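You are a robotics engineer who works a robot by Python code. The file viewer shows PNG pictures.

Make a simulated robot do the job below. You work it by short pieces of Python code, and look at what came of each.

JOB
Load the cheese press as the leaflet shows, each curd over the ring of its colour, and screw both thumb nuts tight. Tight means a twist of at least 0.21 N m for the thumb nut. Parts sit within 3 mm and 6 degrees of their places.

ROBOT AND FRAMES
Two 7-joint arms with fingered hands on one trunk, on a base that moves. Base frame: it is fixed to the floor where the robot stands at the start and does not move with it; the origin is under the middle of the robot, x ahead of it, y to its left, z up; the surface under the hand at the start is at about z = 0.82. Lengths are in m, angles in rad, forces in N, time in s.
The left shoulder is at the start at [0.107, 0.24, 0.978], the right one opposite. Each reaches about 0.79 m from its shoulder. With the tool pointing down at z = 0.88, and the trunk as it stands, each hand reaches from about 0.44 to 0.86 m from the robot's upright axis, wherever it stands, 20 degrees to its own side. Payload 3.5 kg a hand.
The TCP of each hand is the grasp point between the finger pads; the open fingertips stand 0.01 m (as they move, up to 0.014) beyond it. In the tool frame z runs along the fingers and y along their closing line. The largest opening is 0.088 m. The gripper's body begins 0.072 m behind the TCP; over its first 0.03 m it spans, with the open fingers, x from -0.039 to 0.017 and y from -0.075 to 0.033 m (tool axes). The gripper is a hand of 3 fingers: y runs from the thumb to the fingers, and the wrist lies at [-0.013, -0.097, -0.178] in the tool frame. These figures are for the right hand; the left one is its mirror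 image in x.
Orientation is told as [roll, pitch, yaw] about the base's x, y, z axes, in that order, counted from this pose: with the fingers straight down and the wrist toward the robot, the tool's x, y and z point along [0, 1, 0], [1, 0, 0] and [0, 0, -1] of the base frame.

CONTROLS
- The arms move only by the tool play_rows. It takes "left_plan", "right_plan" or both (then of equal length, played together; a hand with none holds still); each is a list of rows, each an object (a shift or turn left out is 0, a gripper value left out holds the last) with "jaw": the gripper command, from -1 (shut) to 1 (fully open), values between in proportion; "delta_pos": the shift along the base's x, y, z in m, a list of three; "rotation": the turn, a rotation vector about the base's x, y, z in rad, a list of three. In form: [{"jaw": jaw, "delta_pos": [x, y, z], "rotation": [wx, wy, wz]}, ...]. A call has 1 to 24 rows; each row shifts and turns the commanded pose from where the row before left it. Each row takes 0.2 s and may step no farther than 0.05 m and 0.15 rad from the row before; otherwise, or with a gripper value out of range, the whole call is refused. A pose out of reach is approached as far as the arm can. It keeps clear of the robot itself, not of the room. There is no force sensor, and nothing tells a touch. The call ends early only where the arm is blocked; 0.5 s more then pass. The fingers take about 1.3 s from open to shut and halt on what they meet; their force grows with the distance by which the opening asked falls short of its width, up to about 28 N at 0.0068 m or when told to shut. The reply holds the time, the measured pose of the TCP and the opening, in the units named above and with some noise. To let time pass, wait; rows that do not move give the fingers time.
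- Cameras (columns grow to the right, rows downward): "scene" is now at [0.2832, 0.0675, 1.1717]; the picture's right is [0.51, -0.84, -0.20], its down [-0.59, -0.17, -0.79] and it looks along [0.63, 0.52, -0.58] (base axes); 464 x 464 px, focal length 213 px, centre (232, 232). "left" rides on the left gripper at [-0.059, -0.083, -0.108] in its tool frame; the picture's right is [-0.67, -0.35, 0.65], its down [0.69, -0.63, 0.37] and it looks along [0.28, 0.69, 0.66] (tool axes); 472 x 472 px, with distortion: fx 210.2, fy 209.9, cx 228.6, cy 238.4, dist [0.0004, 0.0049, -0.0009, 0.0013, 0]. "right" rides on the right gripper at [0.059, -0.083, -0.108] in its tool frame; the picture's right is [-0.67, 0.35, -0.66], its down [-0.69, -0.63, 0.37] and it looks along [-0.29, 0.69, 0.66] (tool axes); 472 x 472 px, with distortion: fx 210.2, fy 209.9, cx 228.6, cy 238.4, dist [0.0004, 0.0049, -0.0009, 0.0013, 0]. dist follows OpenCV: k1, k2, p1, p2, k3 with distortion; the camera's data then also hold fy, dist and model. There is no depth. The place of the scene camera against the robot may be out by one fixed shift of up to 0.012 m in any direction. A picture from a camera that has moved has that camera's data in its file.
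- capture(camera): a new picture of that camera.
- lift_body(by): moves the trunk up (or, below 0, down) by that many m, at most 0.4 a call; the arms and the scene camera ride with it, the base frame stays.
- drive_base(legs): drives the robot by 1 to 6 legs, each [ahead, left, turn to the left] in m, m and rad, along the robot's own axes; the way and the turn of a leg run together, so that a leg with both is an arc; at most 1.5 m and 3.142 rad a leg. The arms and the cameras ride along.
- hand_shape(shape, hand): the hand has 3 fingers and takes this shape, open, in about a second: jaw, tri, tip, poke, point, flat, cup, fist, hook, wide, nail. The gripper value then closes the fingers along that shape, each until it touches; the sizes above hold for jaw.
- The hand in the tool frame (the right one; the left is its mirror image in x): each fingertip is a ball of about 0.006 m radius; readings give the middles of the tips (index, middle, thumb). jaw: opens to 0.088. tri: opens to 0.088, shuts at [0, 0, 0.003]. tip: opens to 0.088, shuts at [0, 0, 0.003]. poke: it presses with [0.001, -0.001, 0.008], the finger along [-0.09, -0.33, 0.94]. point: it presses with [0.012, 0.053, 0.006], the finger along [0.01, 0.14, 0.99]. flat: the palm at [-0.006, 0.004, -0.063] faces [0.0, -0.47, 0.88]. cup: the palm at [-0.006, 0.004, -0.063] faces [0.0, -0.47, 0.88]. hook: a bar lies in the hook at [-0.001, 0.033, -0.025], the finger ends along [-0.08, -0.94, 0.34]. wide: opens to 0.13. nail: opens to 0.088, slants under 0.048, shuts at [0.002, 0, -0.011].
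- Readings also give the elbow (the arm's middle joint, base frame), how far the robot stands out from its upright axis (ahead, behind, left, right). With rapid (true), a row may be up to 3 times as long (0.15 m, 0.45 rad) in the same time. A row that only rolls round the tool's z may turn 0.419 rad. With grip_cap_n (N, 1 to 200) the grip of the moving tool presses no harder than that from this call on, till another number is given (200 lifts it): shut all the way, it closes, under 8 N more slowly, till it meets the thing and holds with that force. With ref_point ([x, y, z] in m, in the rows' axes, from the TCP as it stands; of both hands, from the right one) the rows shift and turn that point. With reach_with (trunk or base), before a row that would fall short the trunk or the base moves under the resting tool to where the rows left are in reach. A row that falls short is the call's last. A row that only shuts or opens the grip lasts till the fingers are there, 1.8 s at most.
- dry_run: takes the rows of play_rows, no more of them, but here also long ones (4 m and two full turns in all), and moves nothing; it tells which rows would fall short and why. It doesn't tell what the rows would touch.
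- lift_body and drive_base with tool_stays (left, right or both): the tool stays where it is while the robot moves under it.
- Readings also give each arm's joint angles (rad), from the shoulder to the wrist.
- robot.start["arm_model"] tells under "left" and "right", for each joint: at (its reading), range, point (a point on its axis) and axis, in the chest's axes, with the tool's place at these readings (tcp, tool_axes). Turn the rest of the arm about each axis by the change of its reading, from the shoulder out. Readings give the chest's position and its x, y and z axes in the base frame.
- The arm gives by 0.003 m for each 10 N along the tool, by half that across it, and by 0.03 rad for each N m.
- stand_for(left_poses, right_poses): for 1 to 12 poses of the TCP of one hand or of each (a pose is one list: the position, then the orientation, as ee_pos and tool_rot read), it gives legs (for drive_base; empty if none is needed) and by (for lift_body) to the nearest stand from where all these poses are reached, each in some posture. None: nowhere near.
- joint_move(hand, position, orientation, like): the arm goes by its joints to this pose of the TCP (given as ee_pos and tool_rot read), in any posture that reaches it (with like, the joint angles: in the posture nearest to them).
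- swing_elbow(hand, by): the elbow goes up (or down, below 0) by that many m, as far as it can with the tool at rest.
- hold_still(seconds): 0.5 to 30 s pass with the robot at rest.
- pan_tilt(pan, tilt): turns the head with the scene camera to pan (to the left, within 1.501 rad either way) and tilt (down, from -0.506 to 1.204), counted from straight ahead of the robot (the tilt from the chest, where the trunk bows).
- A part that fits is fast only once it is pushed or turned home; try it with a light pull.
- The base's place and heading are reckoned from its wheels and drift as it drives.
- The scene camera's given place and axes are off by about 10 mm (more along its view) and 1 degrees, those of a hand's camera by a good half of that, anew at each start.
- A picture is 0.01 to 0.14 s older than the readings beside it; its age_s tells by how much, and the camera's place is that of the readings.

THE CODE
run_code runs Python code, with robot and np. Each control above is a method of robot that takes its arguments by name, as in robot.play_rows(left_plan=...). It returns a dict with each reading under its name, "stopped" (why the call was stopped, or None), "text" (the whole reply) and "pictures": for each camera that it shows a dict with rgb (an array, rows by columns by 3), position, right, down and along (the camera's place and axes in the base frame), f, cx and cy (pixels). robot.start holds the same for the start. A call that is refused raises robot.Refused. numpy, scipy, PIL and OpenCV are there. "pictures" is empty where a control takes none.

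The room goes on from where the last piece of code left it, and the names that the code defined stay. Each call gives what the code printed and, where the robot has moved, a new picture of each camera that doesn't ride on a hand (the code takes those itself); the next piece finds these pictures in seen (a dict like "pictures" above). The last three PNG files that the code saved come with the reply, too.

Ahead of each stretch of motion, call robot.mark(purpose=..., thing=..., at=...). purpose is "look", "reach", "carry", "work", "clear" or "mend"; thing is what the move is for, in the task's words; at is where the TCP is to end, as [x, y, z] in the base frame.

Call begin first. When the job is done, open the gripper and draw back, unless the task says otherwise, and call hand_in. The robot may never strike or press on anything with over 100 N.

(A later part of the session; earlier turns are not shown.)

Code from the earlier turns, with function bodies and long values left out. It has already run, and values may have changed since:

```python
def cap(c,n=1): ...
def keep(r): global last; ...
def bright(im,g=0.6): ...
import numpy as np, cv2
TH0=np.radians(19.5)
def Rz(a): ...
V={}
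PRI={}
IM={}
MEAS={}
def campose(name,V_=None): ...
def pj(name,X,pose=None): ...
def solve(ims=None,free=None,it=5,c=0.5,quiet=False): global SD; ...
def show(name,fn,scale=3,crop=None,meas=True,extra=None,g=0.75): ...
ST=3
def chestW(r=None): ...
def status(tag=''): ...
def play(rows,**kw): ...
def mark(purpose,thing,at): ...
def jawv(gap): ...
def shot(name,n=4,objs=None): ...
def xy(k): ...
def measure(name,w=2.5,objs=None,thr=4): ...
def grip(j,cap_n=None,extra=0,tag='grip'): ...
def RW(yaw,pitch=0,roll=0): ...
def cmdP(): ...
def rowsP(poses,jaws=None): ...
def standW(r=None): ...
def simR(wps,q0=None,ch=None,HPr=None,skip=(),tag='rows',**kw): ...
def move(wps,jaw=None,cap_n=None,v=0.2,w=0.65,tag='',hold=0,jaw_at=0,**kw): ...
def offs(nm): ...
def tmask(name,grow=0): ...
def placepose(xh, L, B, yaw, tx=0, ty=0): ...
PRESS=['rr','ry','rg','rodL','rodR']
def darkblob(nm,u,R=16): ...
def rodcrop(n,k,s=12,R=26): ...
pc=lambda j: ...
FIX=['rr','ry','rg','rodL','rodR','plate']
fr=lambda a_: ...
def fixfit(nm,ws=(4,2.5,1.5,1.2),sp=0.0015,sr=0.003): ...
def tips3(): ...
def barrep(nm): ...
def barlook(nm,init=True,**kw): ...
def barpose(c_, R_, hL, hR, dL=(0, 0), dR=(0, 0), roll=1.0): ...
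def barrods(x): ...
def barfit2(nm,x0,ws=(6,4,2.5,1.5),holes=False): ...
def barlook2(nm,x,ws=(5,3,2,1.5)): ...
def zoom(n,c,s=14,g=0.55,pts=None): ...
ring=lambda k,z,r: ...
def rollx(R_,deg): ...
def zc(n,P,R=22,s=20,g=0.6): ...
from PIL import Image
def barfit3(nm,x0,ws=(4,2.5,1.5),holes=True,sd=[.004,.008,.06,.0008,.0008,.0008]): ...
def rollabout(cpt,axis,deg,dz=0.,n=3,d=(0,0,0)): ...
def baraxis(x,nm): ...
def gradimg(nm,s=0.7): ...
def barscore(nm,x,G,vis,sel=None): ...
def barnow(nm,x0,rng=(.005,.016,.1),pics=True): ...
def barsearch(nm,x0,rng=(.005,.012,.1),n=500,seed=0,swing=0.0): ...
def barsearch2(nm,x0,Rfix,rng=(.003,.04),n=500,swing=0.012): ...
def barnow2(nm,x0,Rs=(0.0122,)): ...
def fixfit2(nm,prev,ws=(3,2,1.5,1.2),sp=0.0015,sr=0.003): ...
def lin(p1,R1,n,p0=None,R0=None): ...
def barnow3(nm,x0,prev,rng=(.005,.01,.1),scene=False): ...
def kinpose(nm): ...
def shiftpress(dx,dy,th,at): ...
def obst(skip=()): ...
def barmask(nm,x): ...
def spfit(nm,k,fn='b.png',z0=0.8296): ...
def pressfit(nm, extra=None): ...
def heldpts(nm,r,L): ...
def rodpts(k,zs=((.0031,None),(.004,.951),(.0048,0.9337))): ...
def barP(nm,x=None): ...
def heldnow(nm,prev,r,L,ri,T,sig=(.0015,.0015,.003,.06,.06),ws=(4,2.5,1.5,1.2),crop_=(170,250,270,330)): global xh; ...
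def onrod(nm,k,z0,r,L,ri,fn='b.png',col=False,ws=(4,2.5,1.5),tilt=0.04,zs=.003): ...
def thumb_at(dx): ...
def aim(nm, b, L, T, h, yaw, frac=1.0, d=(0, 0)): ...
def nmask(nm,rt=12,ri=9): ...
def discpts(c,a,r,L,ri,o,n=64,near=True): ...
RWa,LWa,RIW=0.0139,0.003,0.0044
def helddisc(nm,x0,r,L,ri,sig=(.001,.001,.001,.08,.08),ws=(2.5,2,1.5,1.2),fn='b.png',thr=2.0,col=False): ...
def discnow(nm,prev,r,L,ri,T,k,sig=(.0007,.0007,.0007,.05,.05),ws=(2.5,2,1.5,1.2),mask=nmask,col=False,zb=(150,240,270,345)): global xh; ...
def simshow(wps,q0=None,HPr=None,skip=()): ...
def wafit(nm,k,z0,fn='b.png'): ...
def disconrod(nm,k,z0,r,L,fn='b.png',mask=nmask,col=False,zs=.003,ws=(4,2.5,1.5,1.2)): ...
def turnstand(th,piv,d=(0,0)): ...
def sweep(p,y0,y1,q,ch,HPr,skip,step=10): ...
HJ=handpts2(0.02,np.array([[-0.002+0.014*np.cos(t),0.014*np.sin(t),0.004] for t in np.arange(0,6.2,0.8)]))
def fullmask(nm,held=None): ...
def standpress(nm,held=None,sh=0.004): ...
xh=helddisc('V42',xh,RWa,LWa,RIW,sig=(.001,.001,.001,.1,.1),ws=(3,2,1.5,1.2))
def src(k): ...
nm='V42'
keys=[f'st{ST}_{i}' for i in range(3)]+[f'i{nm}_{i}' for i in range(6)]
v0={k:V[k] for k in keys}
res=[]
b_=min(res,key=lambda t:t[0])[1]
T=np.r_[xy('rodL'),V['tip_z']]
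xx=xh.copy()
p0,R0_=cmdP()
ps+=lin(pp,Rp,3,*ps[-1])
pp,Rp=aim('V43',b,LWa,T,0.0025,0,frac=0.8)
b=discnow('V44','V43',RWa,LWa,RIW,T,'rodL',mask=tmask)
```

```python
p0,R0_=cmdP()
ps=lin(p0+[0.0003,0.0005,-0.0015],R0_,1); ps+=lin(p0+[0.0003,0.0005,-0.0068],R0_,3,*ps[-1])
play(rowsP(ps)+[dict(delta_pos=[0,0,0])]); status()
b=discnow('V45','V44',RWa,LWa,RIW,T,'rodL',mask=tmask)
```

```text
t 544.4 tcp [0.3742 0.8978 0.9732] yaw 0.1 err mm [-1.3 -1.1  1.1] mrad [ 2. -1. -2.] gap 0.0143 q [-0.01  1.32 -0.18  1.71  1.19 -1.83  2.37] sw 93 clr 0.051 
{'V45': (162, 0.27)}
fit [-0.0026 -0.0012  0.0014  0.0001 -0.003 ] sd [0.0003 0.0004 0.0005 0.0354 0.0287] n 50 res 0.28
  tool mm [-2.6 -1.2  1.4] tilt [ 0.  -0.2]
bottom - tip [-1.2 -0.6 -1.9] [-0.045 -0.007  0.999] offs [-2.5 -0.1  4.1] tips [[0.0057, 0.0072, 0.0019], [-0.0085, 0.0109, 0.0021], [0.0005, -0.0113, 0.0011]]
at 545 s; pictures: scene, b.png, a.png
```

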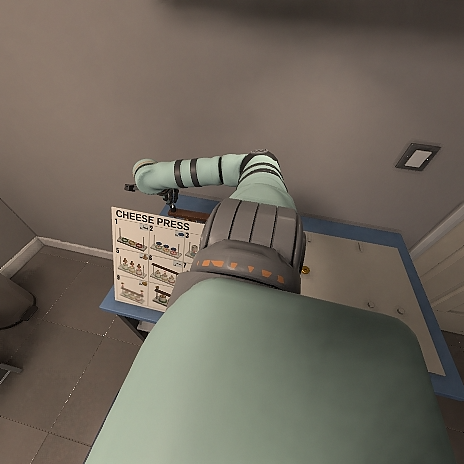

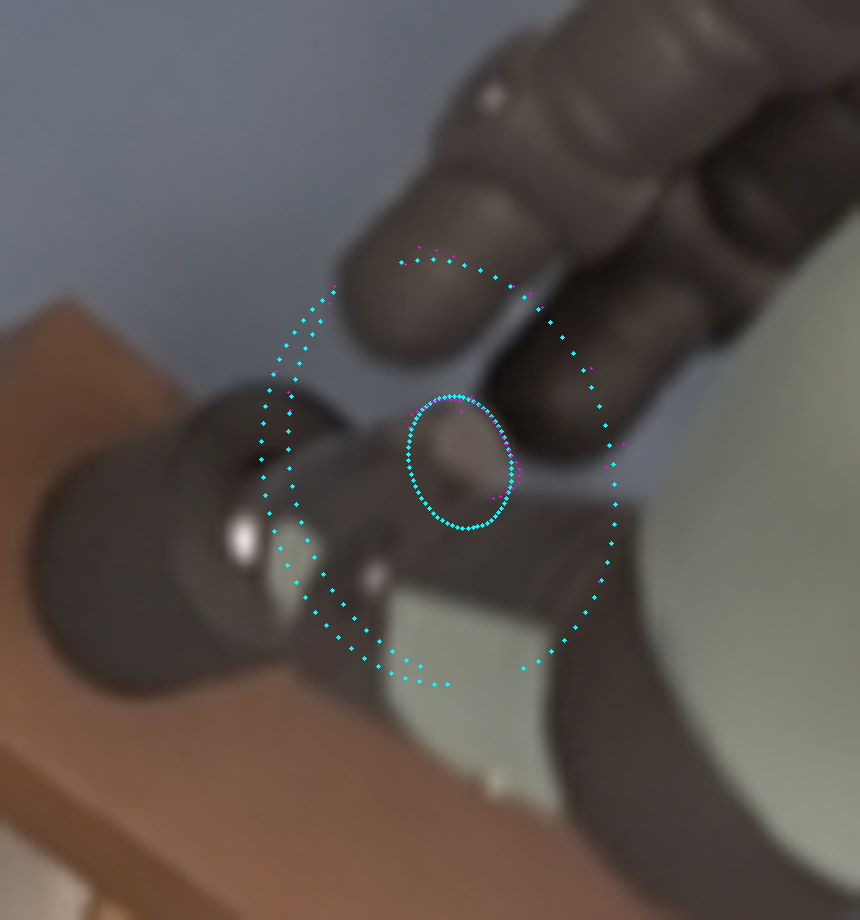

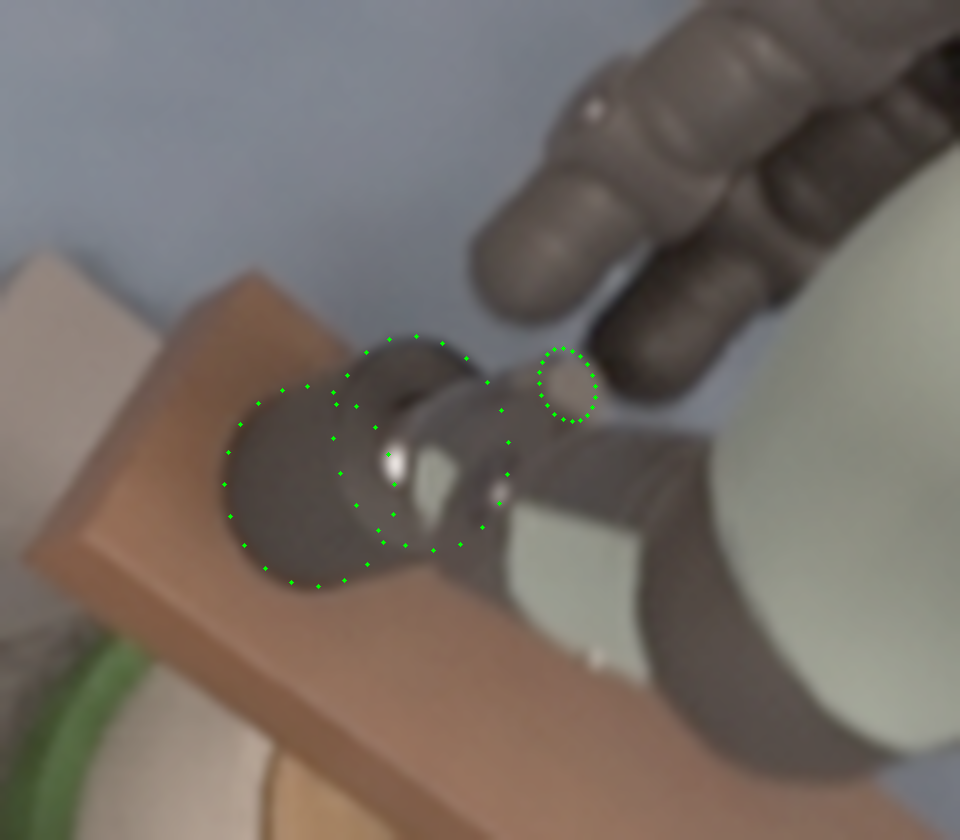

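```python
p=cap('right',4)
Image.fromarray(cv2.resize(bright(p['rgb'],0.7),None,fx=2.4,fy=2.4,interpolation=cv2.INTER_CUBIC)).save('a.png')
Image.fromarray(cv2.resize(bright(IM['V44']['p']['rgb'],0.7),None,fx=2.4,fy=2.4,interpolation=cv2.INTER_CUBIC)).save('b.png')
Image.fromarray(cv2.resize(bright(IM['V45']['p']['rgb'],0.7),None,fx=2.4,fy=2.4,interpolation=cv2.INTER_CUBIC)).save('c.png')
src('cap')
```

```text
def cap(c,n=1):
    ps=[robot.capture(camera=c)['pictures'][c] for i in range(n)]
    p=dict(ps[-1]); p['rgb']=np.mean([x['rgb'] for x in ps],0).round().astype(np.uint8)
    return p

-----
at 548 s; pictures: a.png, b.png, c.png
```

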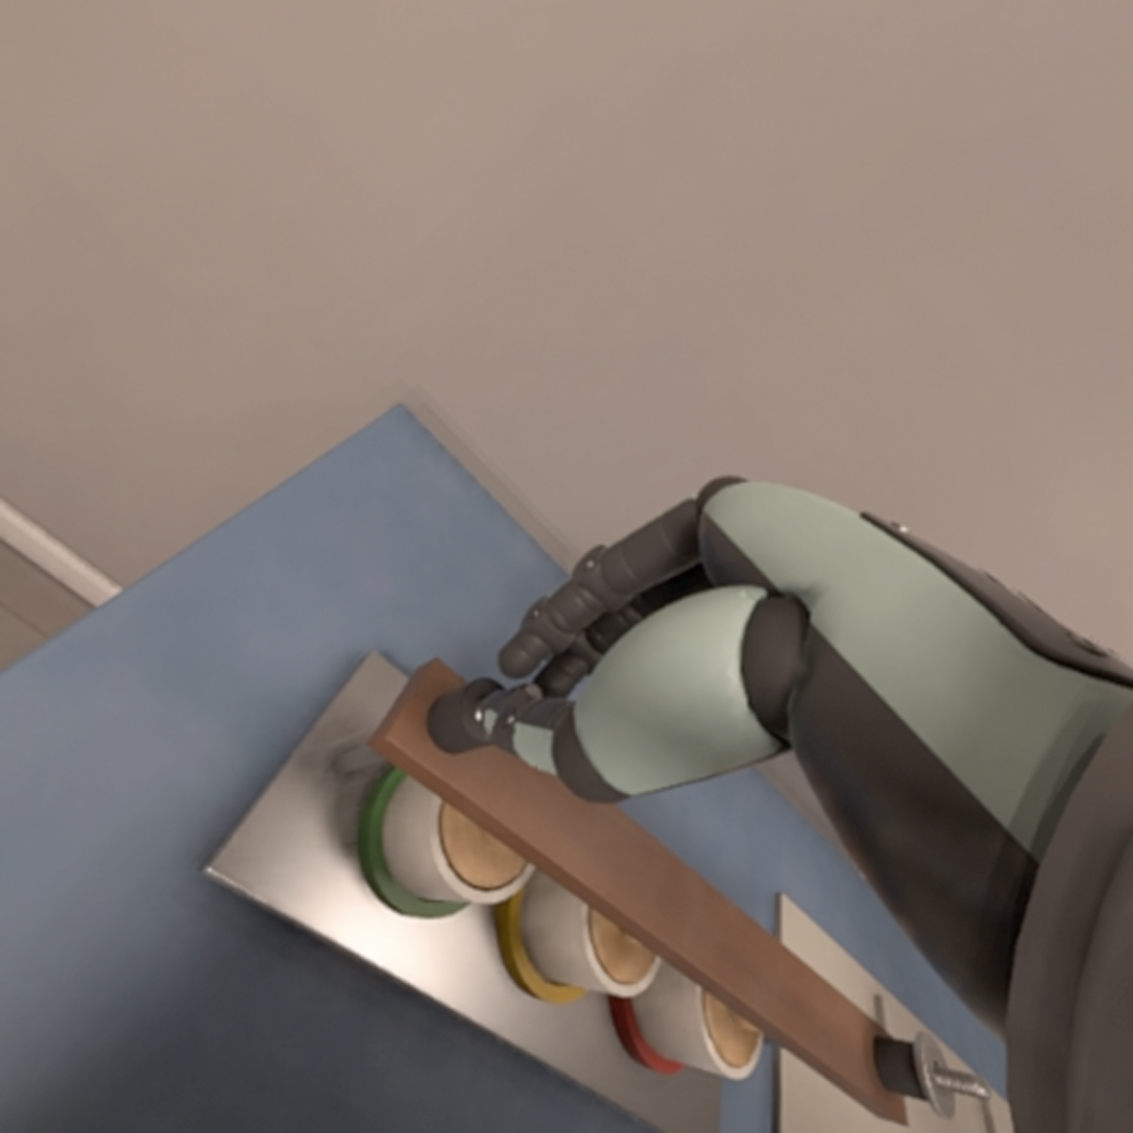

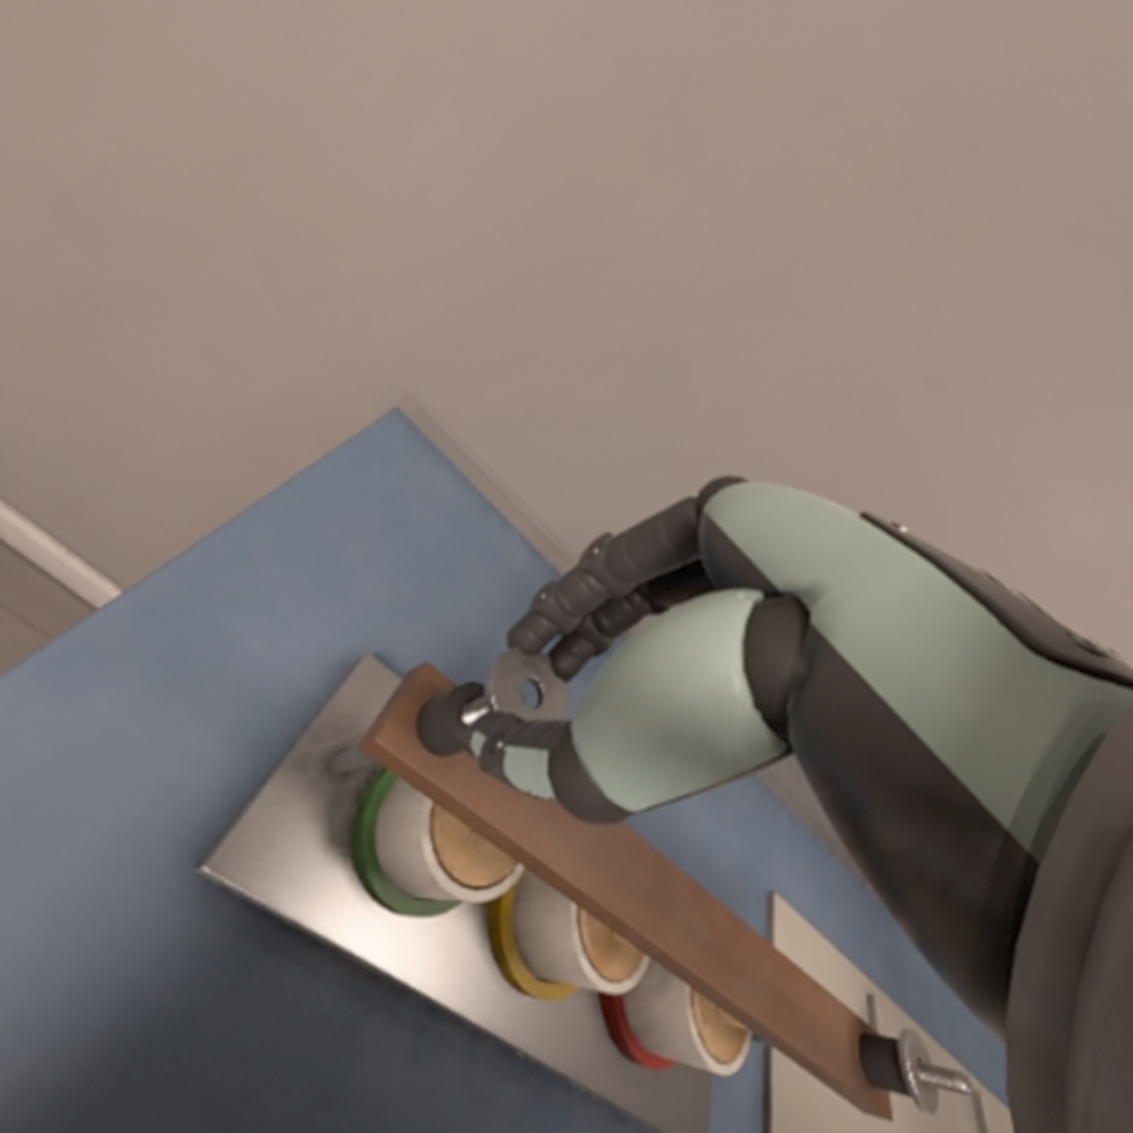

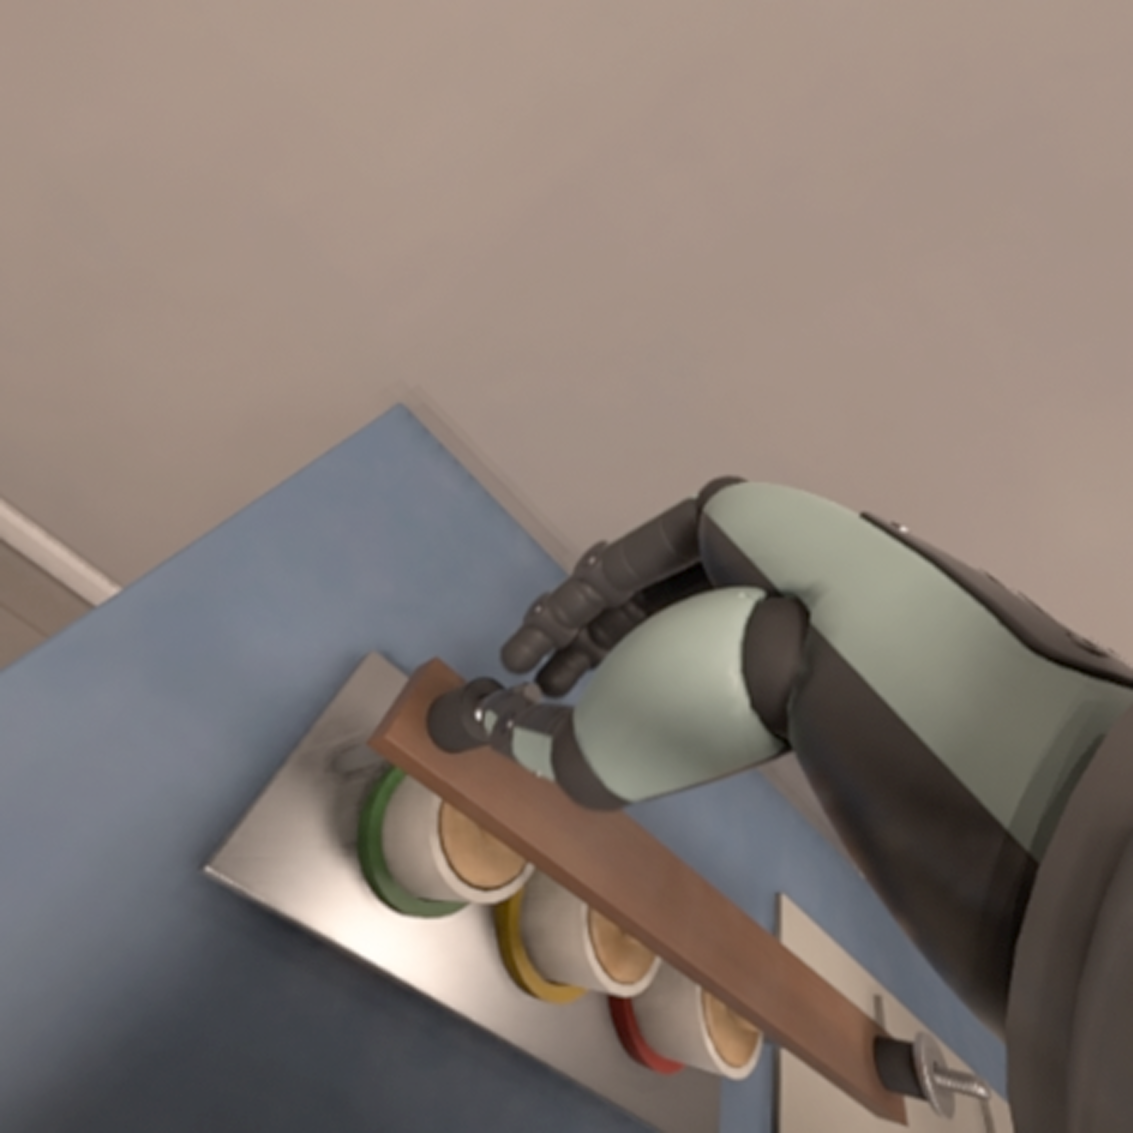

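```python
ps_=cap('scene',4); pl_=cap('left',4)
Image.fromarray(cv2.resize(bright(ps_['rgb'],0.7),None,fx=2.6,fy=2.6,interpolation=cv2.INTER_CUBIC)).save('a.png')
Image.fromarray(cv2.resize(bright(pl_['rgb'],0.7),None,fx=2,fy=2,interpolation=cv2.INTER_CUBIC)).save('b.png')
d=np.abs(p['rgb'].astype(int)-IM['V45']['p']['rgb'].astype(int)).max(2)
Image.fromarray(cv2.resize(np.clip(d*8,0,255).astype(np.uint8),None,fx=2.4,fy=2.4)).save('c.png')
```

```text
at 551 s; pictures: a.png, b.png, c.png
```

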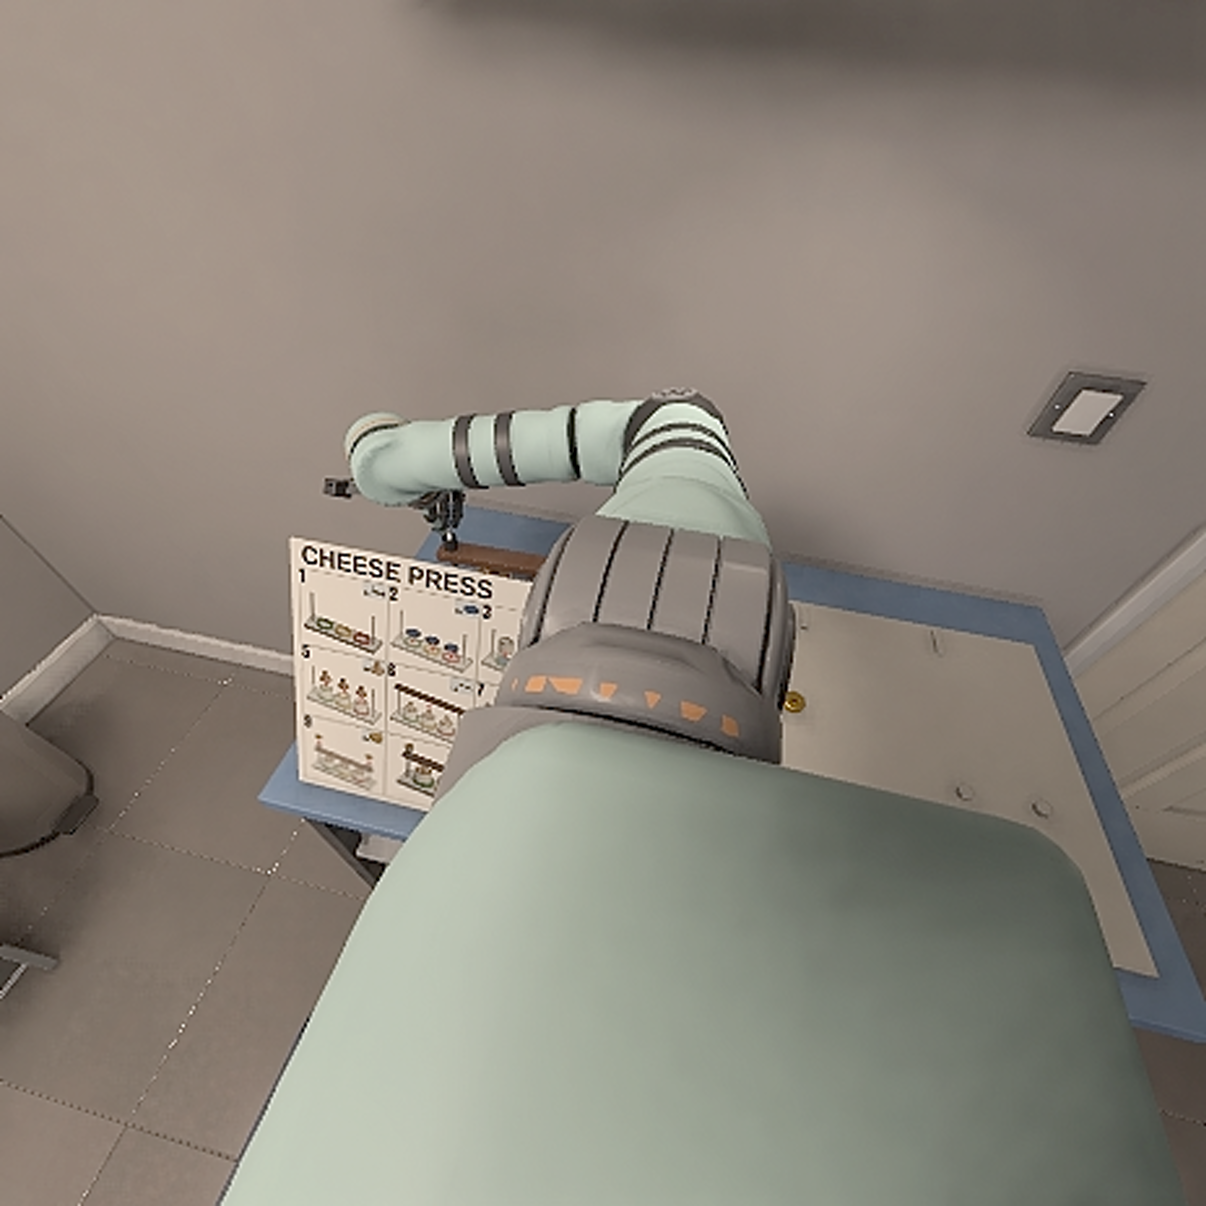

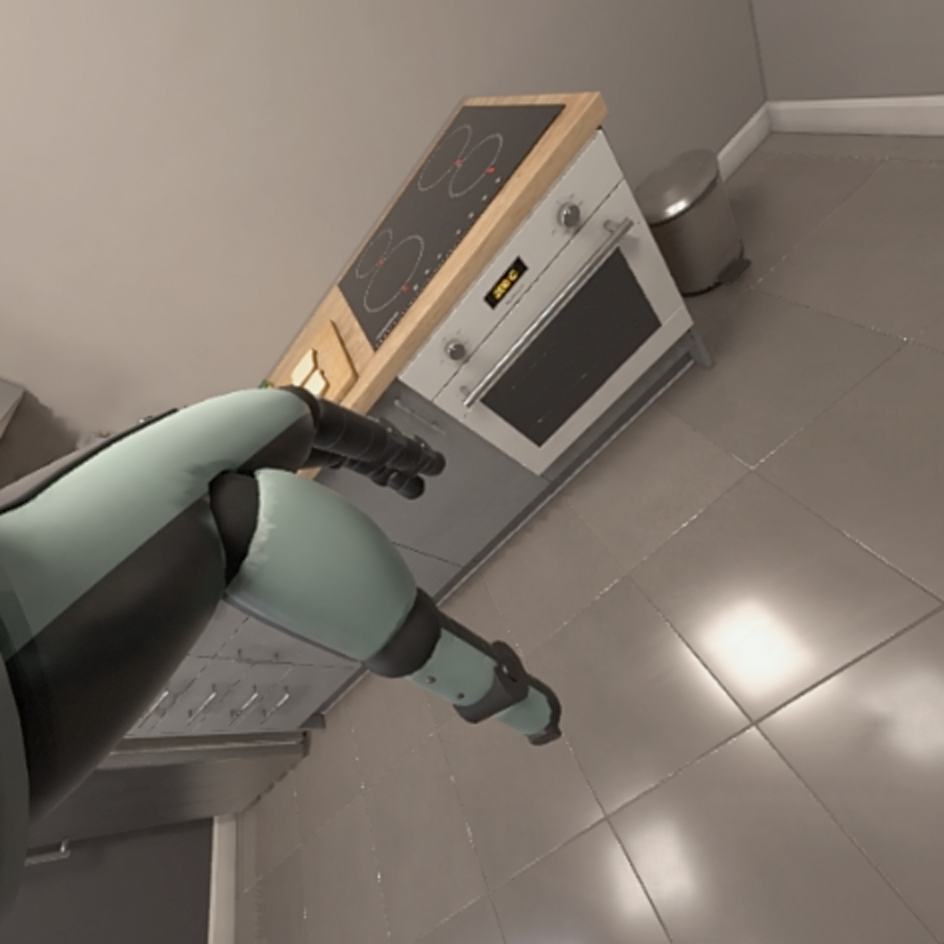

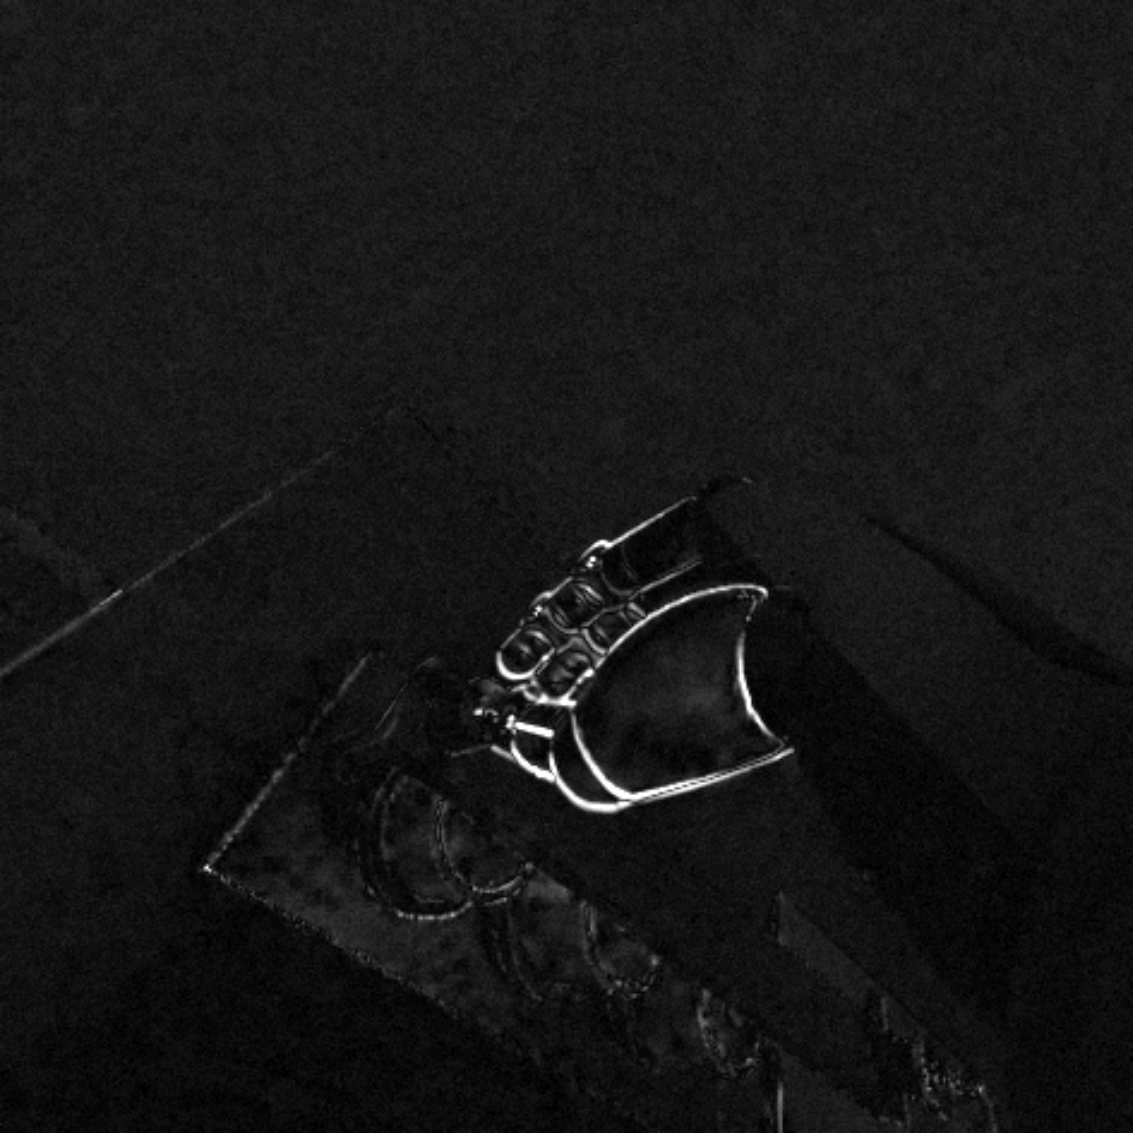

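```python
def zraw(rgb,c,s,g=0.5): return cv2.resize(bright(rgb[c[1]:c[3],c[0]:c[2]],g),None,fx=s,fy=s,interpolation=cv2.INTER_CUBIC)
Image.fromarray(zraw(p['rgb'],(170,220,330,360),7)).save('a.png')
Image.fromarray(zraw(IM['V45']['p']['rgb'],(170,220,330,360),7)).save('b.png')
Image.fromarray(zraw(ps_['rgb'],(140,170,230,240),12)).save('c.png')
r=robot.hold_still(0.5) if False else None
print(last['right_fingertips'])
```

```text
[[0.0057, 0.0072, 0.0019], [-0.0085, 0.0109, 0.0021], [0.0005, -0.0113, 0.0011]]
at 551 s; pictures: a.png, b.png, c.png
```

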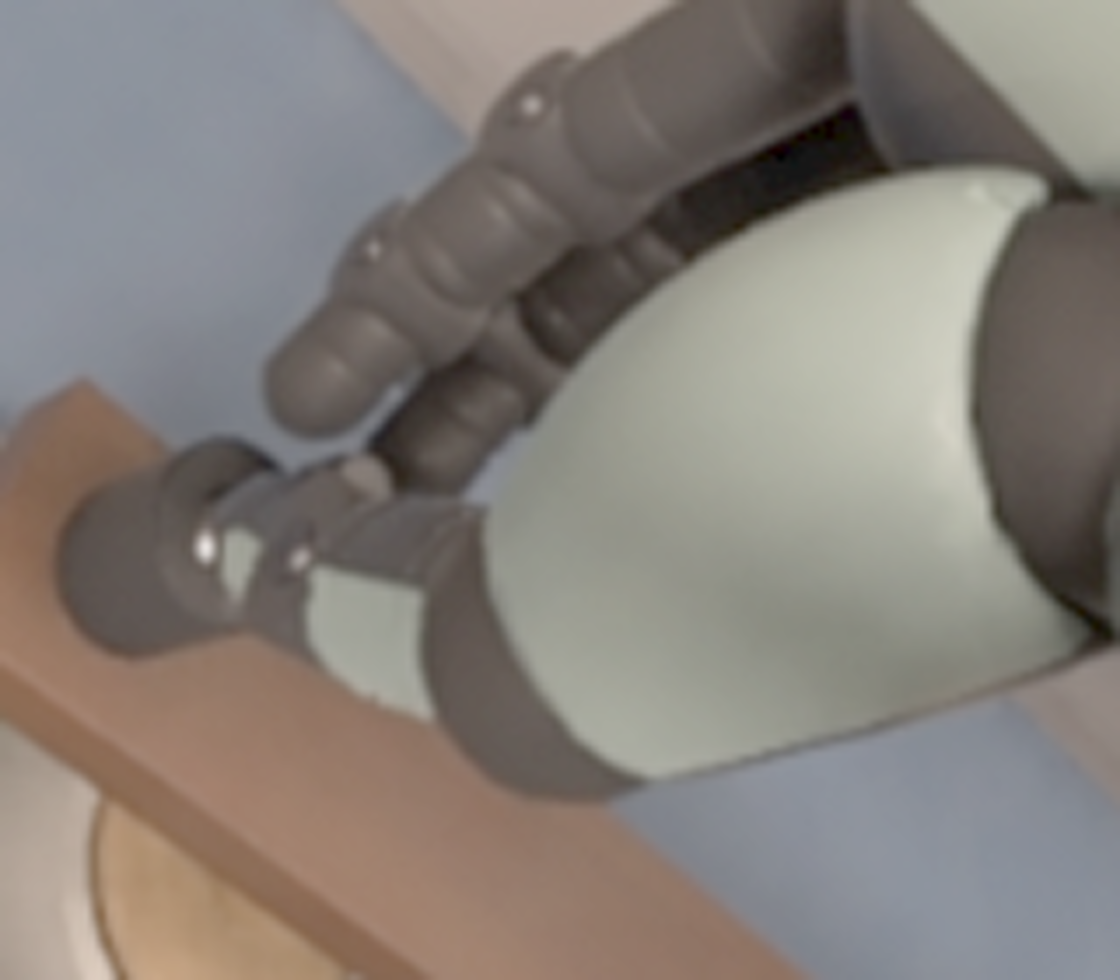

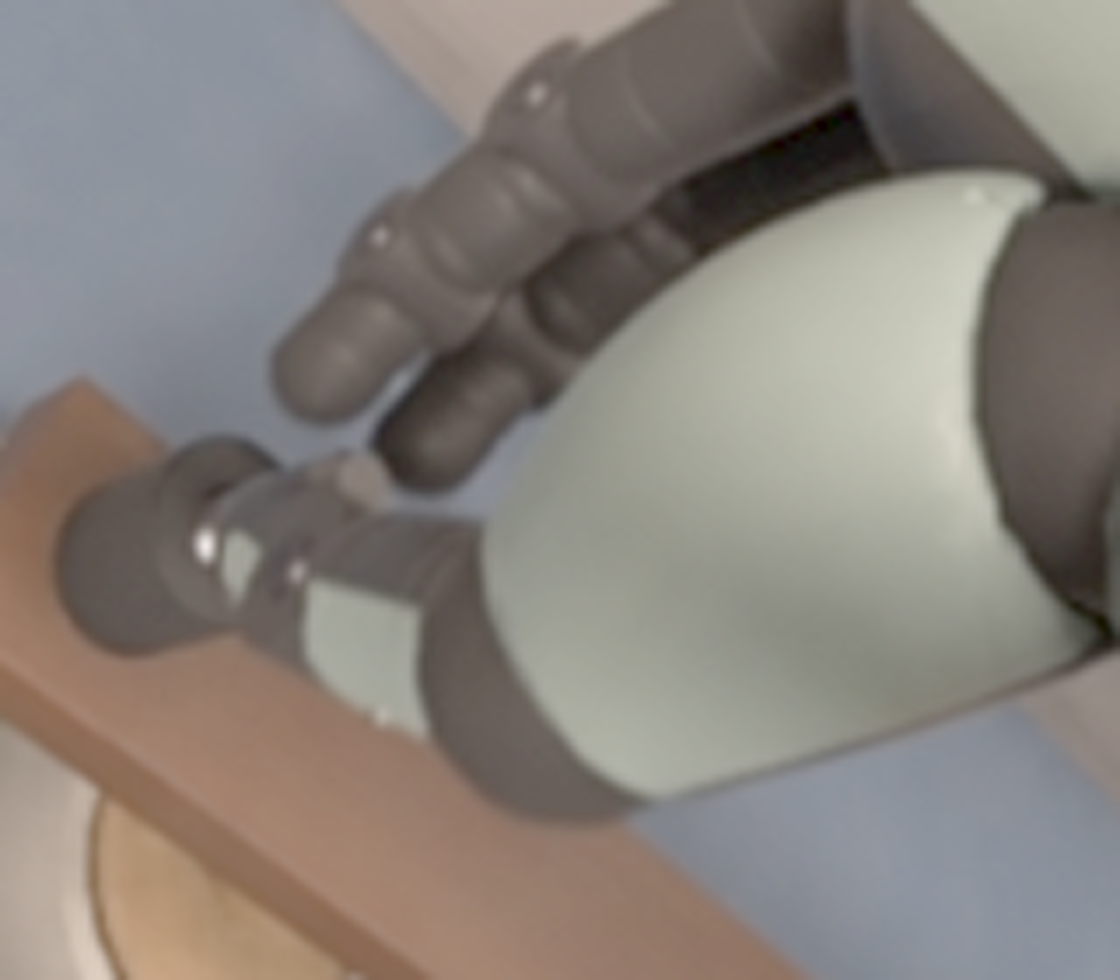

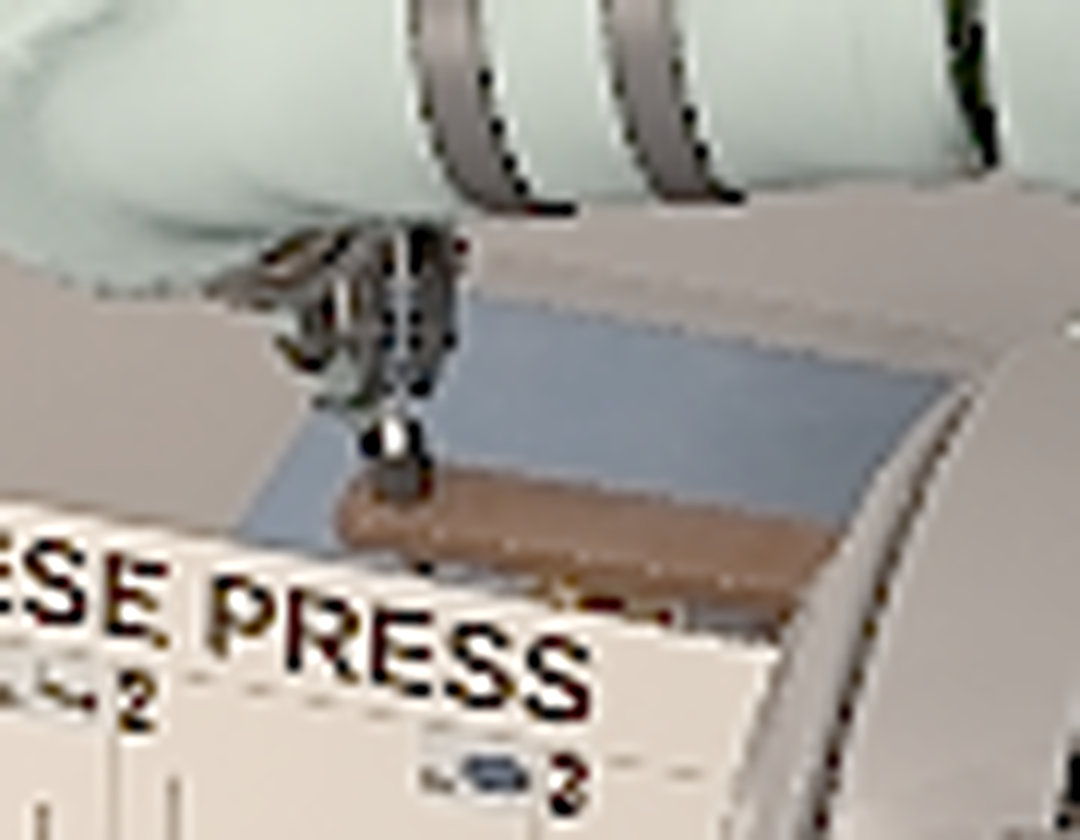

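```python
p0,R0_=cmdP()
mark('mend','washer',p0+[0.03,-0.01,0.08])
grip(jawv(0.036),6)
ps=lin(p0+[0,0,0.03],R0_,2); ps+=lin(p0+[0.03,-0.01,0.08],RW(0),2,*ps[-1])
play(rowsP(ps)+[dict(delta_pos=[0,0,0])]); status()
p=shot('V46',objs=PRESS)
Image.fromarray(cv2.resize(bright(p['rgb'],0.6),None,fx=2.6,fy=2.6,interpolation=cv2.INTER_CUBIC)).save('a.png')
```

```text
grip t 552.3 tcp [0.3763 0.898  0.9731] yaw -0.2 err mm [ 0.8 -1.   1. ] mrad [ 1. -4.  3.] gap 0.0355 q [-0.01  1.32 -0.19  1.7   1.18 -1.83  2.37] sw 92 clr 0.051 
   tips [[0.0046, 0.023, 0.0034], [-0.0094, 0.0245, 0.0029], [0.0, -0.0253, 0.002]]
 t 553.7 tcp [0.4048 0.8878 1.0529] yaw 0.1 err mm [-0.7 -1.2  0.8] mrad [ 0.  3. -1.] gap 0.0359 q [-0.14  1.51  0.03  1.71  1.42 -1.83  2.26] sw 88 clr 0.115
at 554 s; pictures: scene, a.png
```

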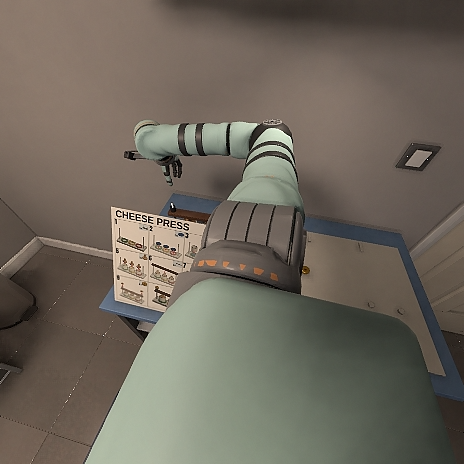

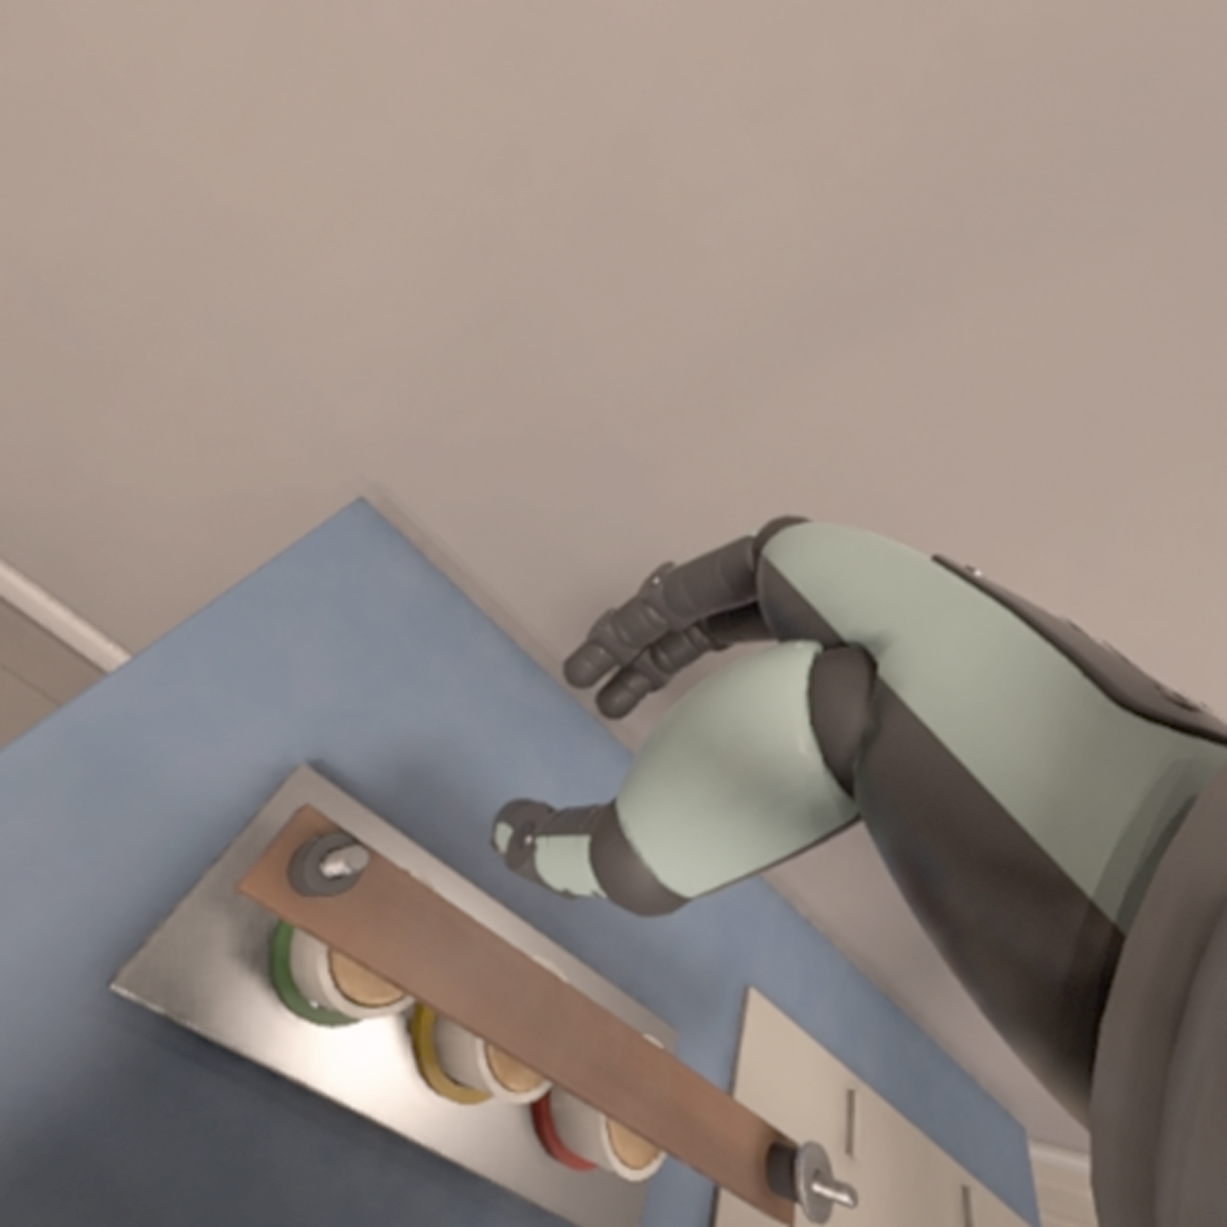

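```python
Image.fromarray(zraw(p['rgb'],(30,280,340,472),4,0.55)).save('a.png')
def ortho(nm,x0,x1,y0,y1,z,res=0.001,g=0.6):
    xs=np.arange(x1,x0,-res); ys=np.arange(y1,y0,-res); X,Y=np.meshgrid(xs,ys,indexing='ij'); P=np.c_[X.ravel(),Y.ravel(),np.full(X.size,z)]
    o,Rc_=campose(nm); u=pj(nm,P); u[((P-o)@Rc_[:,2])<0.02]=-10
    return cv2.remap(bright(IM[nm]['p']['rgb'],g),u[:,0].reshape(X.shape).astype(np.float32),u[:,1].reshape(X.shape).astype(np.float32),cv2.INTER_CUBIC)
Image.fromarray(ortho('V46',-0.05,0.7,0.1,1.2,0.821)).save('b.png')
ch=chestW(); q=np.array(last['right_joint angles']); p0,R0_=cmdP()
o=simR([(np.array([0.42,0.84,1.06]),RW(70)),(np.array([0.43,0.80,1.06]),RW(140))],q,ch,HJ,()) 
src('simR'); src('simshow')
```

```text
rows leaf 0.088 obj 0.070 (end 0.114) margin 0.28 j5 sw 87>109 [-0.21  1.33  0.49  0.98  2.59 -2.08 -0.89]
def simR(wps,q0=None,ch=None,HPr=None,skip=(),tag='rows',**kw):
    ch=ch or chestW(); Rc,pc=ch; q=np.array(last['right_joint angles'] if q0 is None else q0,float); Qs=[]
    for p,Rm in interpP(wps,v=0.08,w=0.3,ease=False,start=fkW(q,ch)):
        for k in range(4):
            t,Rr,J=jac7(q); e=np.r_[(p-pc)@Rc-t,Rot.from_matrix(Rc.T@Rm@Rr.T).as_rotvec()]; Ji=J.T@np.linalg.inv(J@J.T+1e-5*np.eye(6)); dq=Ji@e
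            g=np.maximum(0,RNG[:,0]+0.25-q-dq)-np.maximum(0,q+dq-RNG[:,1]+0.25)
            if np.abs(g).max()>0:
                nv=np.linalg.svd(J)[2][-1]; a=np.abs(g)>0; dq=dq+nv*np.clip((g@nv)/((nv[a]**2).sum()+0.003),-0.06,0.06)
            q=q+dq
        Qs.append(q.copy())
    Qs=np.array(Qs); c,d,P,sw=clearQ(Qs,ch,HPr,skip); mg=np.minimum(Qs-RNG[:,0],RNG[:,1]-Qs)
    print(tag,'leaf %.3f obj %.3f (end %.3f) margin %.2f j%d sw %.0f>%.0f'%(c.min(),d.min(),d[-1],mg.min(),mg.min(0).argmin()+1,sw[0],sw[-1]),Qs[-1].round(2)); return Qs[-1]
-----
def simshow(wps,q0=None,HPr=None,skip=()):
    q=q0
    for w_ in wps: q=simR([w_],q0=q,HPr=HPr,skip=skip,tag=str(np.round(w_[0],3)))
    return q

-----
at 554 s; pictures: a.png, b.png
```

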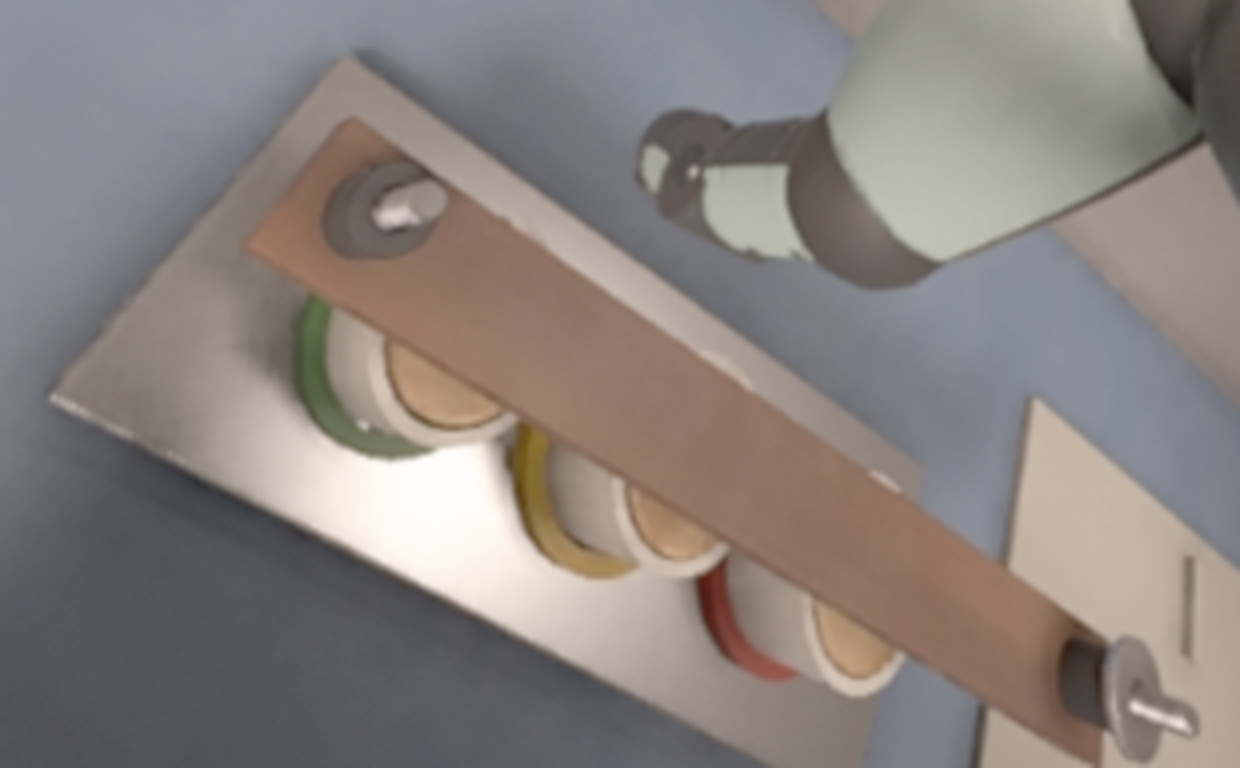

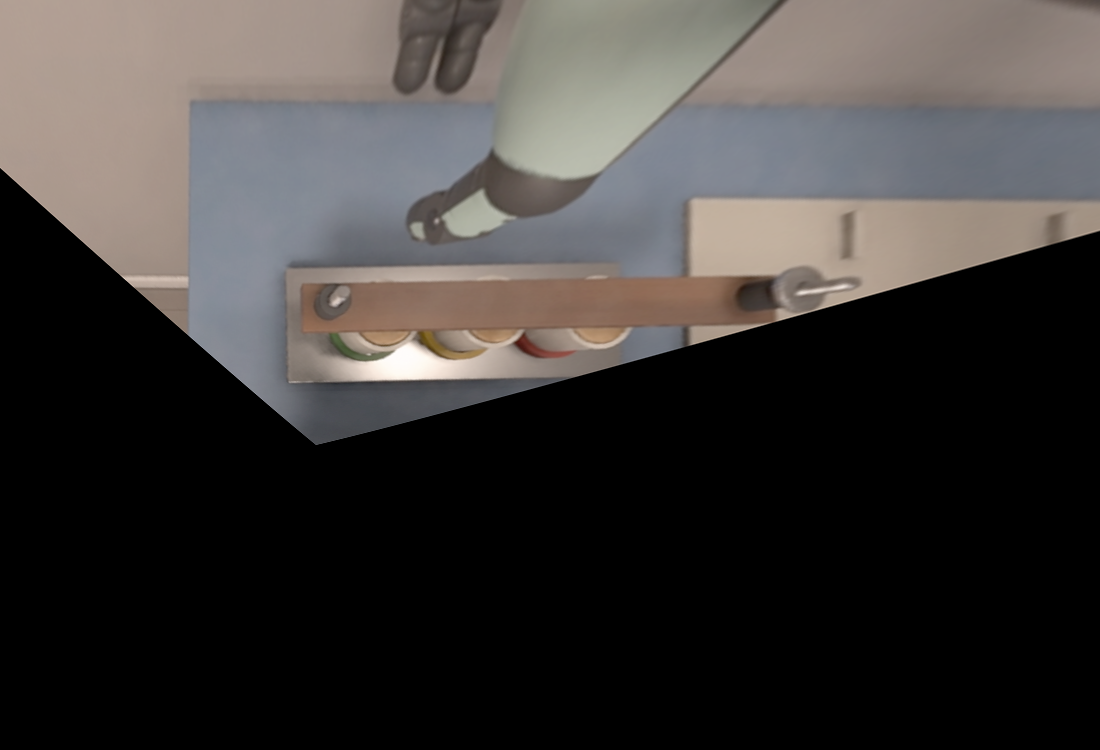

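```python
mark('look','washer',[0.43,0.80,1.06])
move([(np.array([0.42,0.84,1.06]),RW(70)),(np.array([0.43,0.80,1.06]),RW(140))],hold=1)
p=shot('V47',objs=PRESS)
Image.fromarray(cv2.resize(bright(p['rgb'],0.55),None,fx=2.6,fy=2.6,interpolation=cv2.INTER_CUBIC)).save('a.png')
Image.fromarray(ortho('V47',-0.05,0.7,0.1,1.2,0.821,g=0.5)).save('b.png')
```

```text
t 559.0 tcp [0.4302 0.7995 1.059 ] yaw 140.2 err mm [ 0.2 -0.5 -1. ] mrad [-1. -5. -3.] gap 0.0359 q [-0.22  1.32  0.5   0.97  2.58 -2.08 -0.9 ] sw 110 clr 0.096
at 559 s; pictures: scene, a.png, b.png
```

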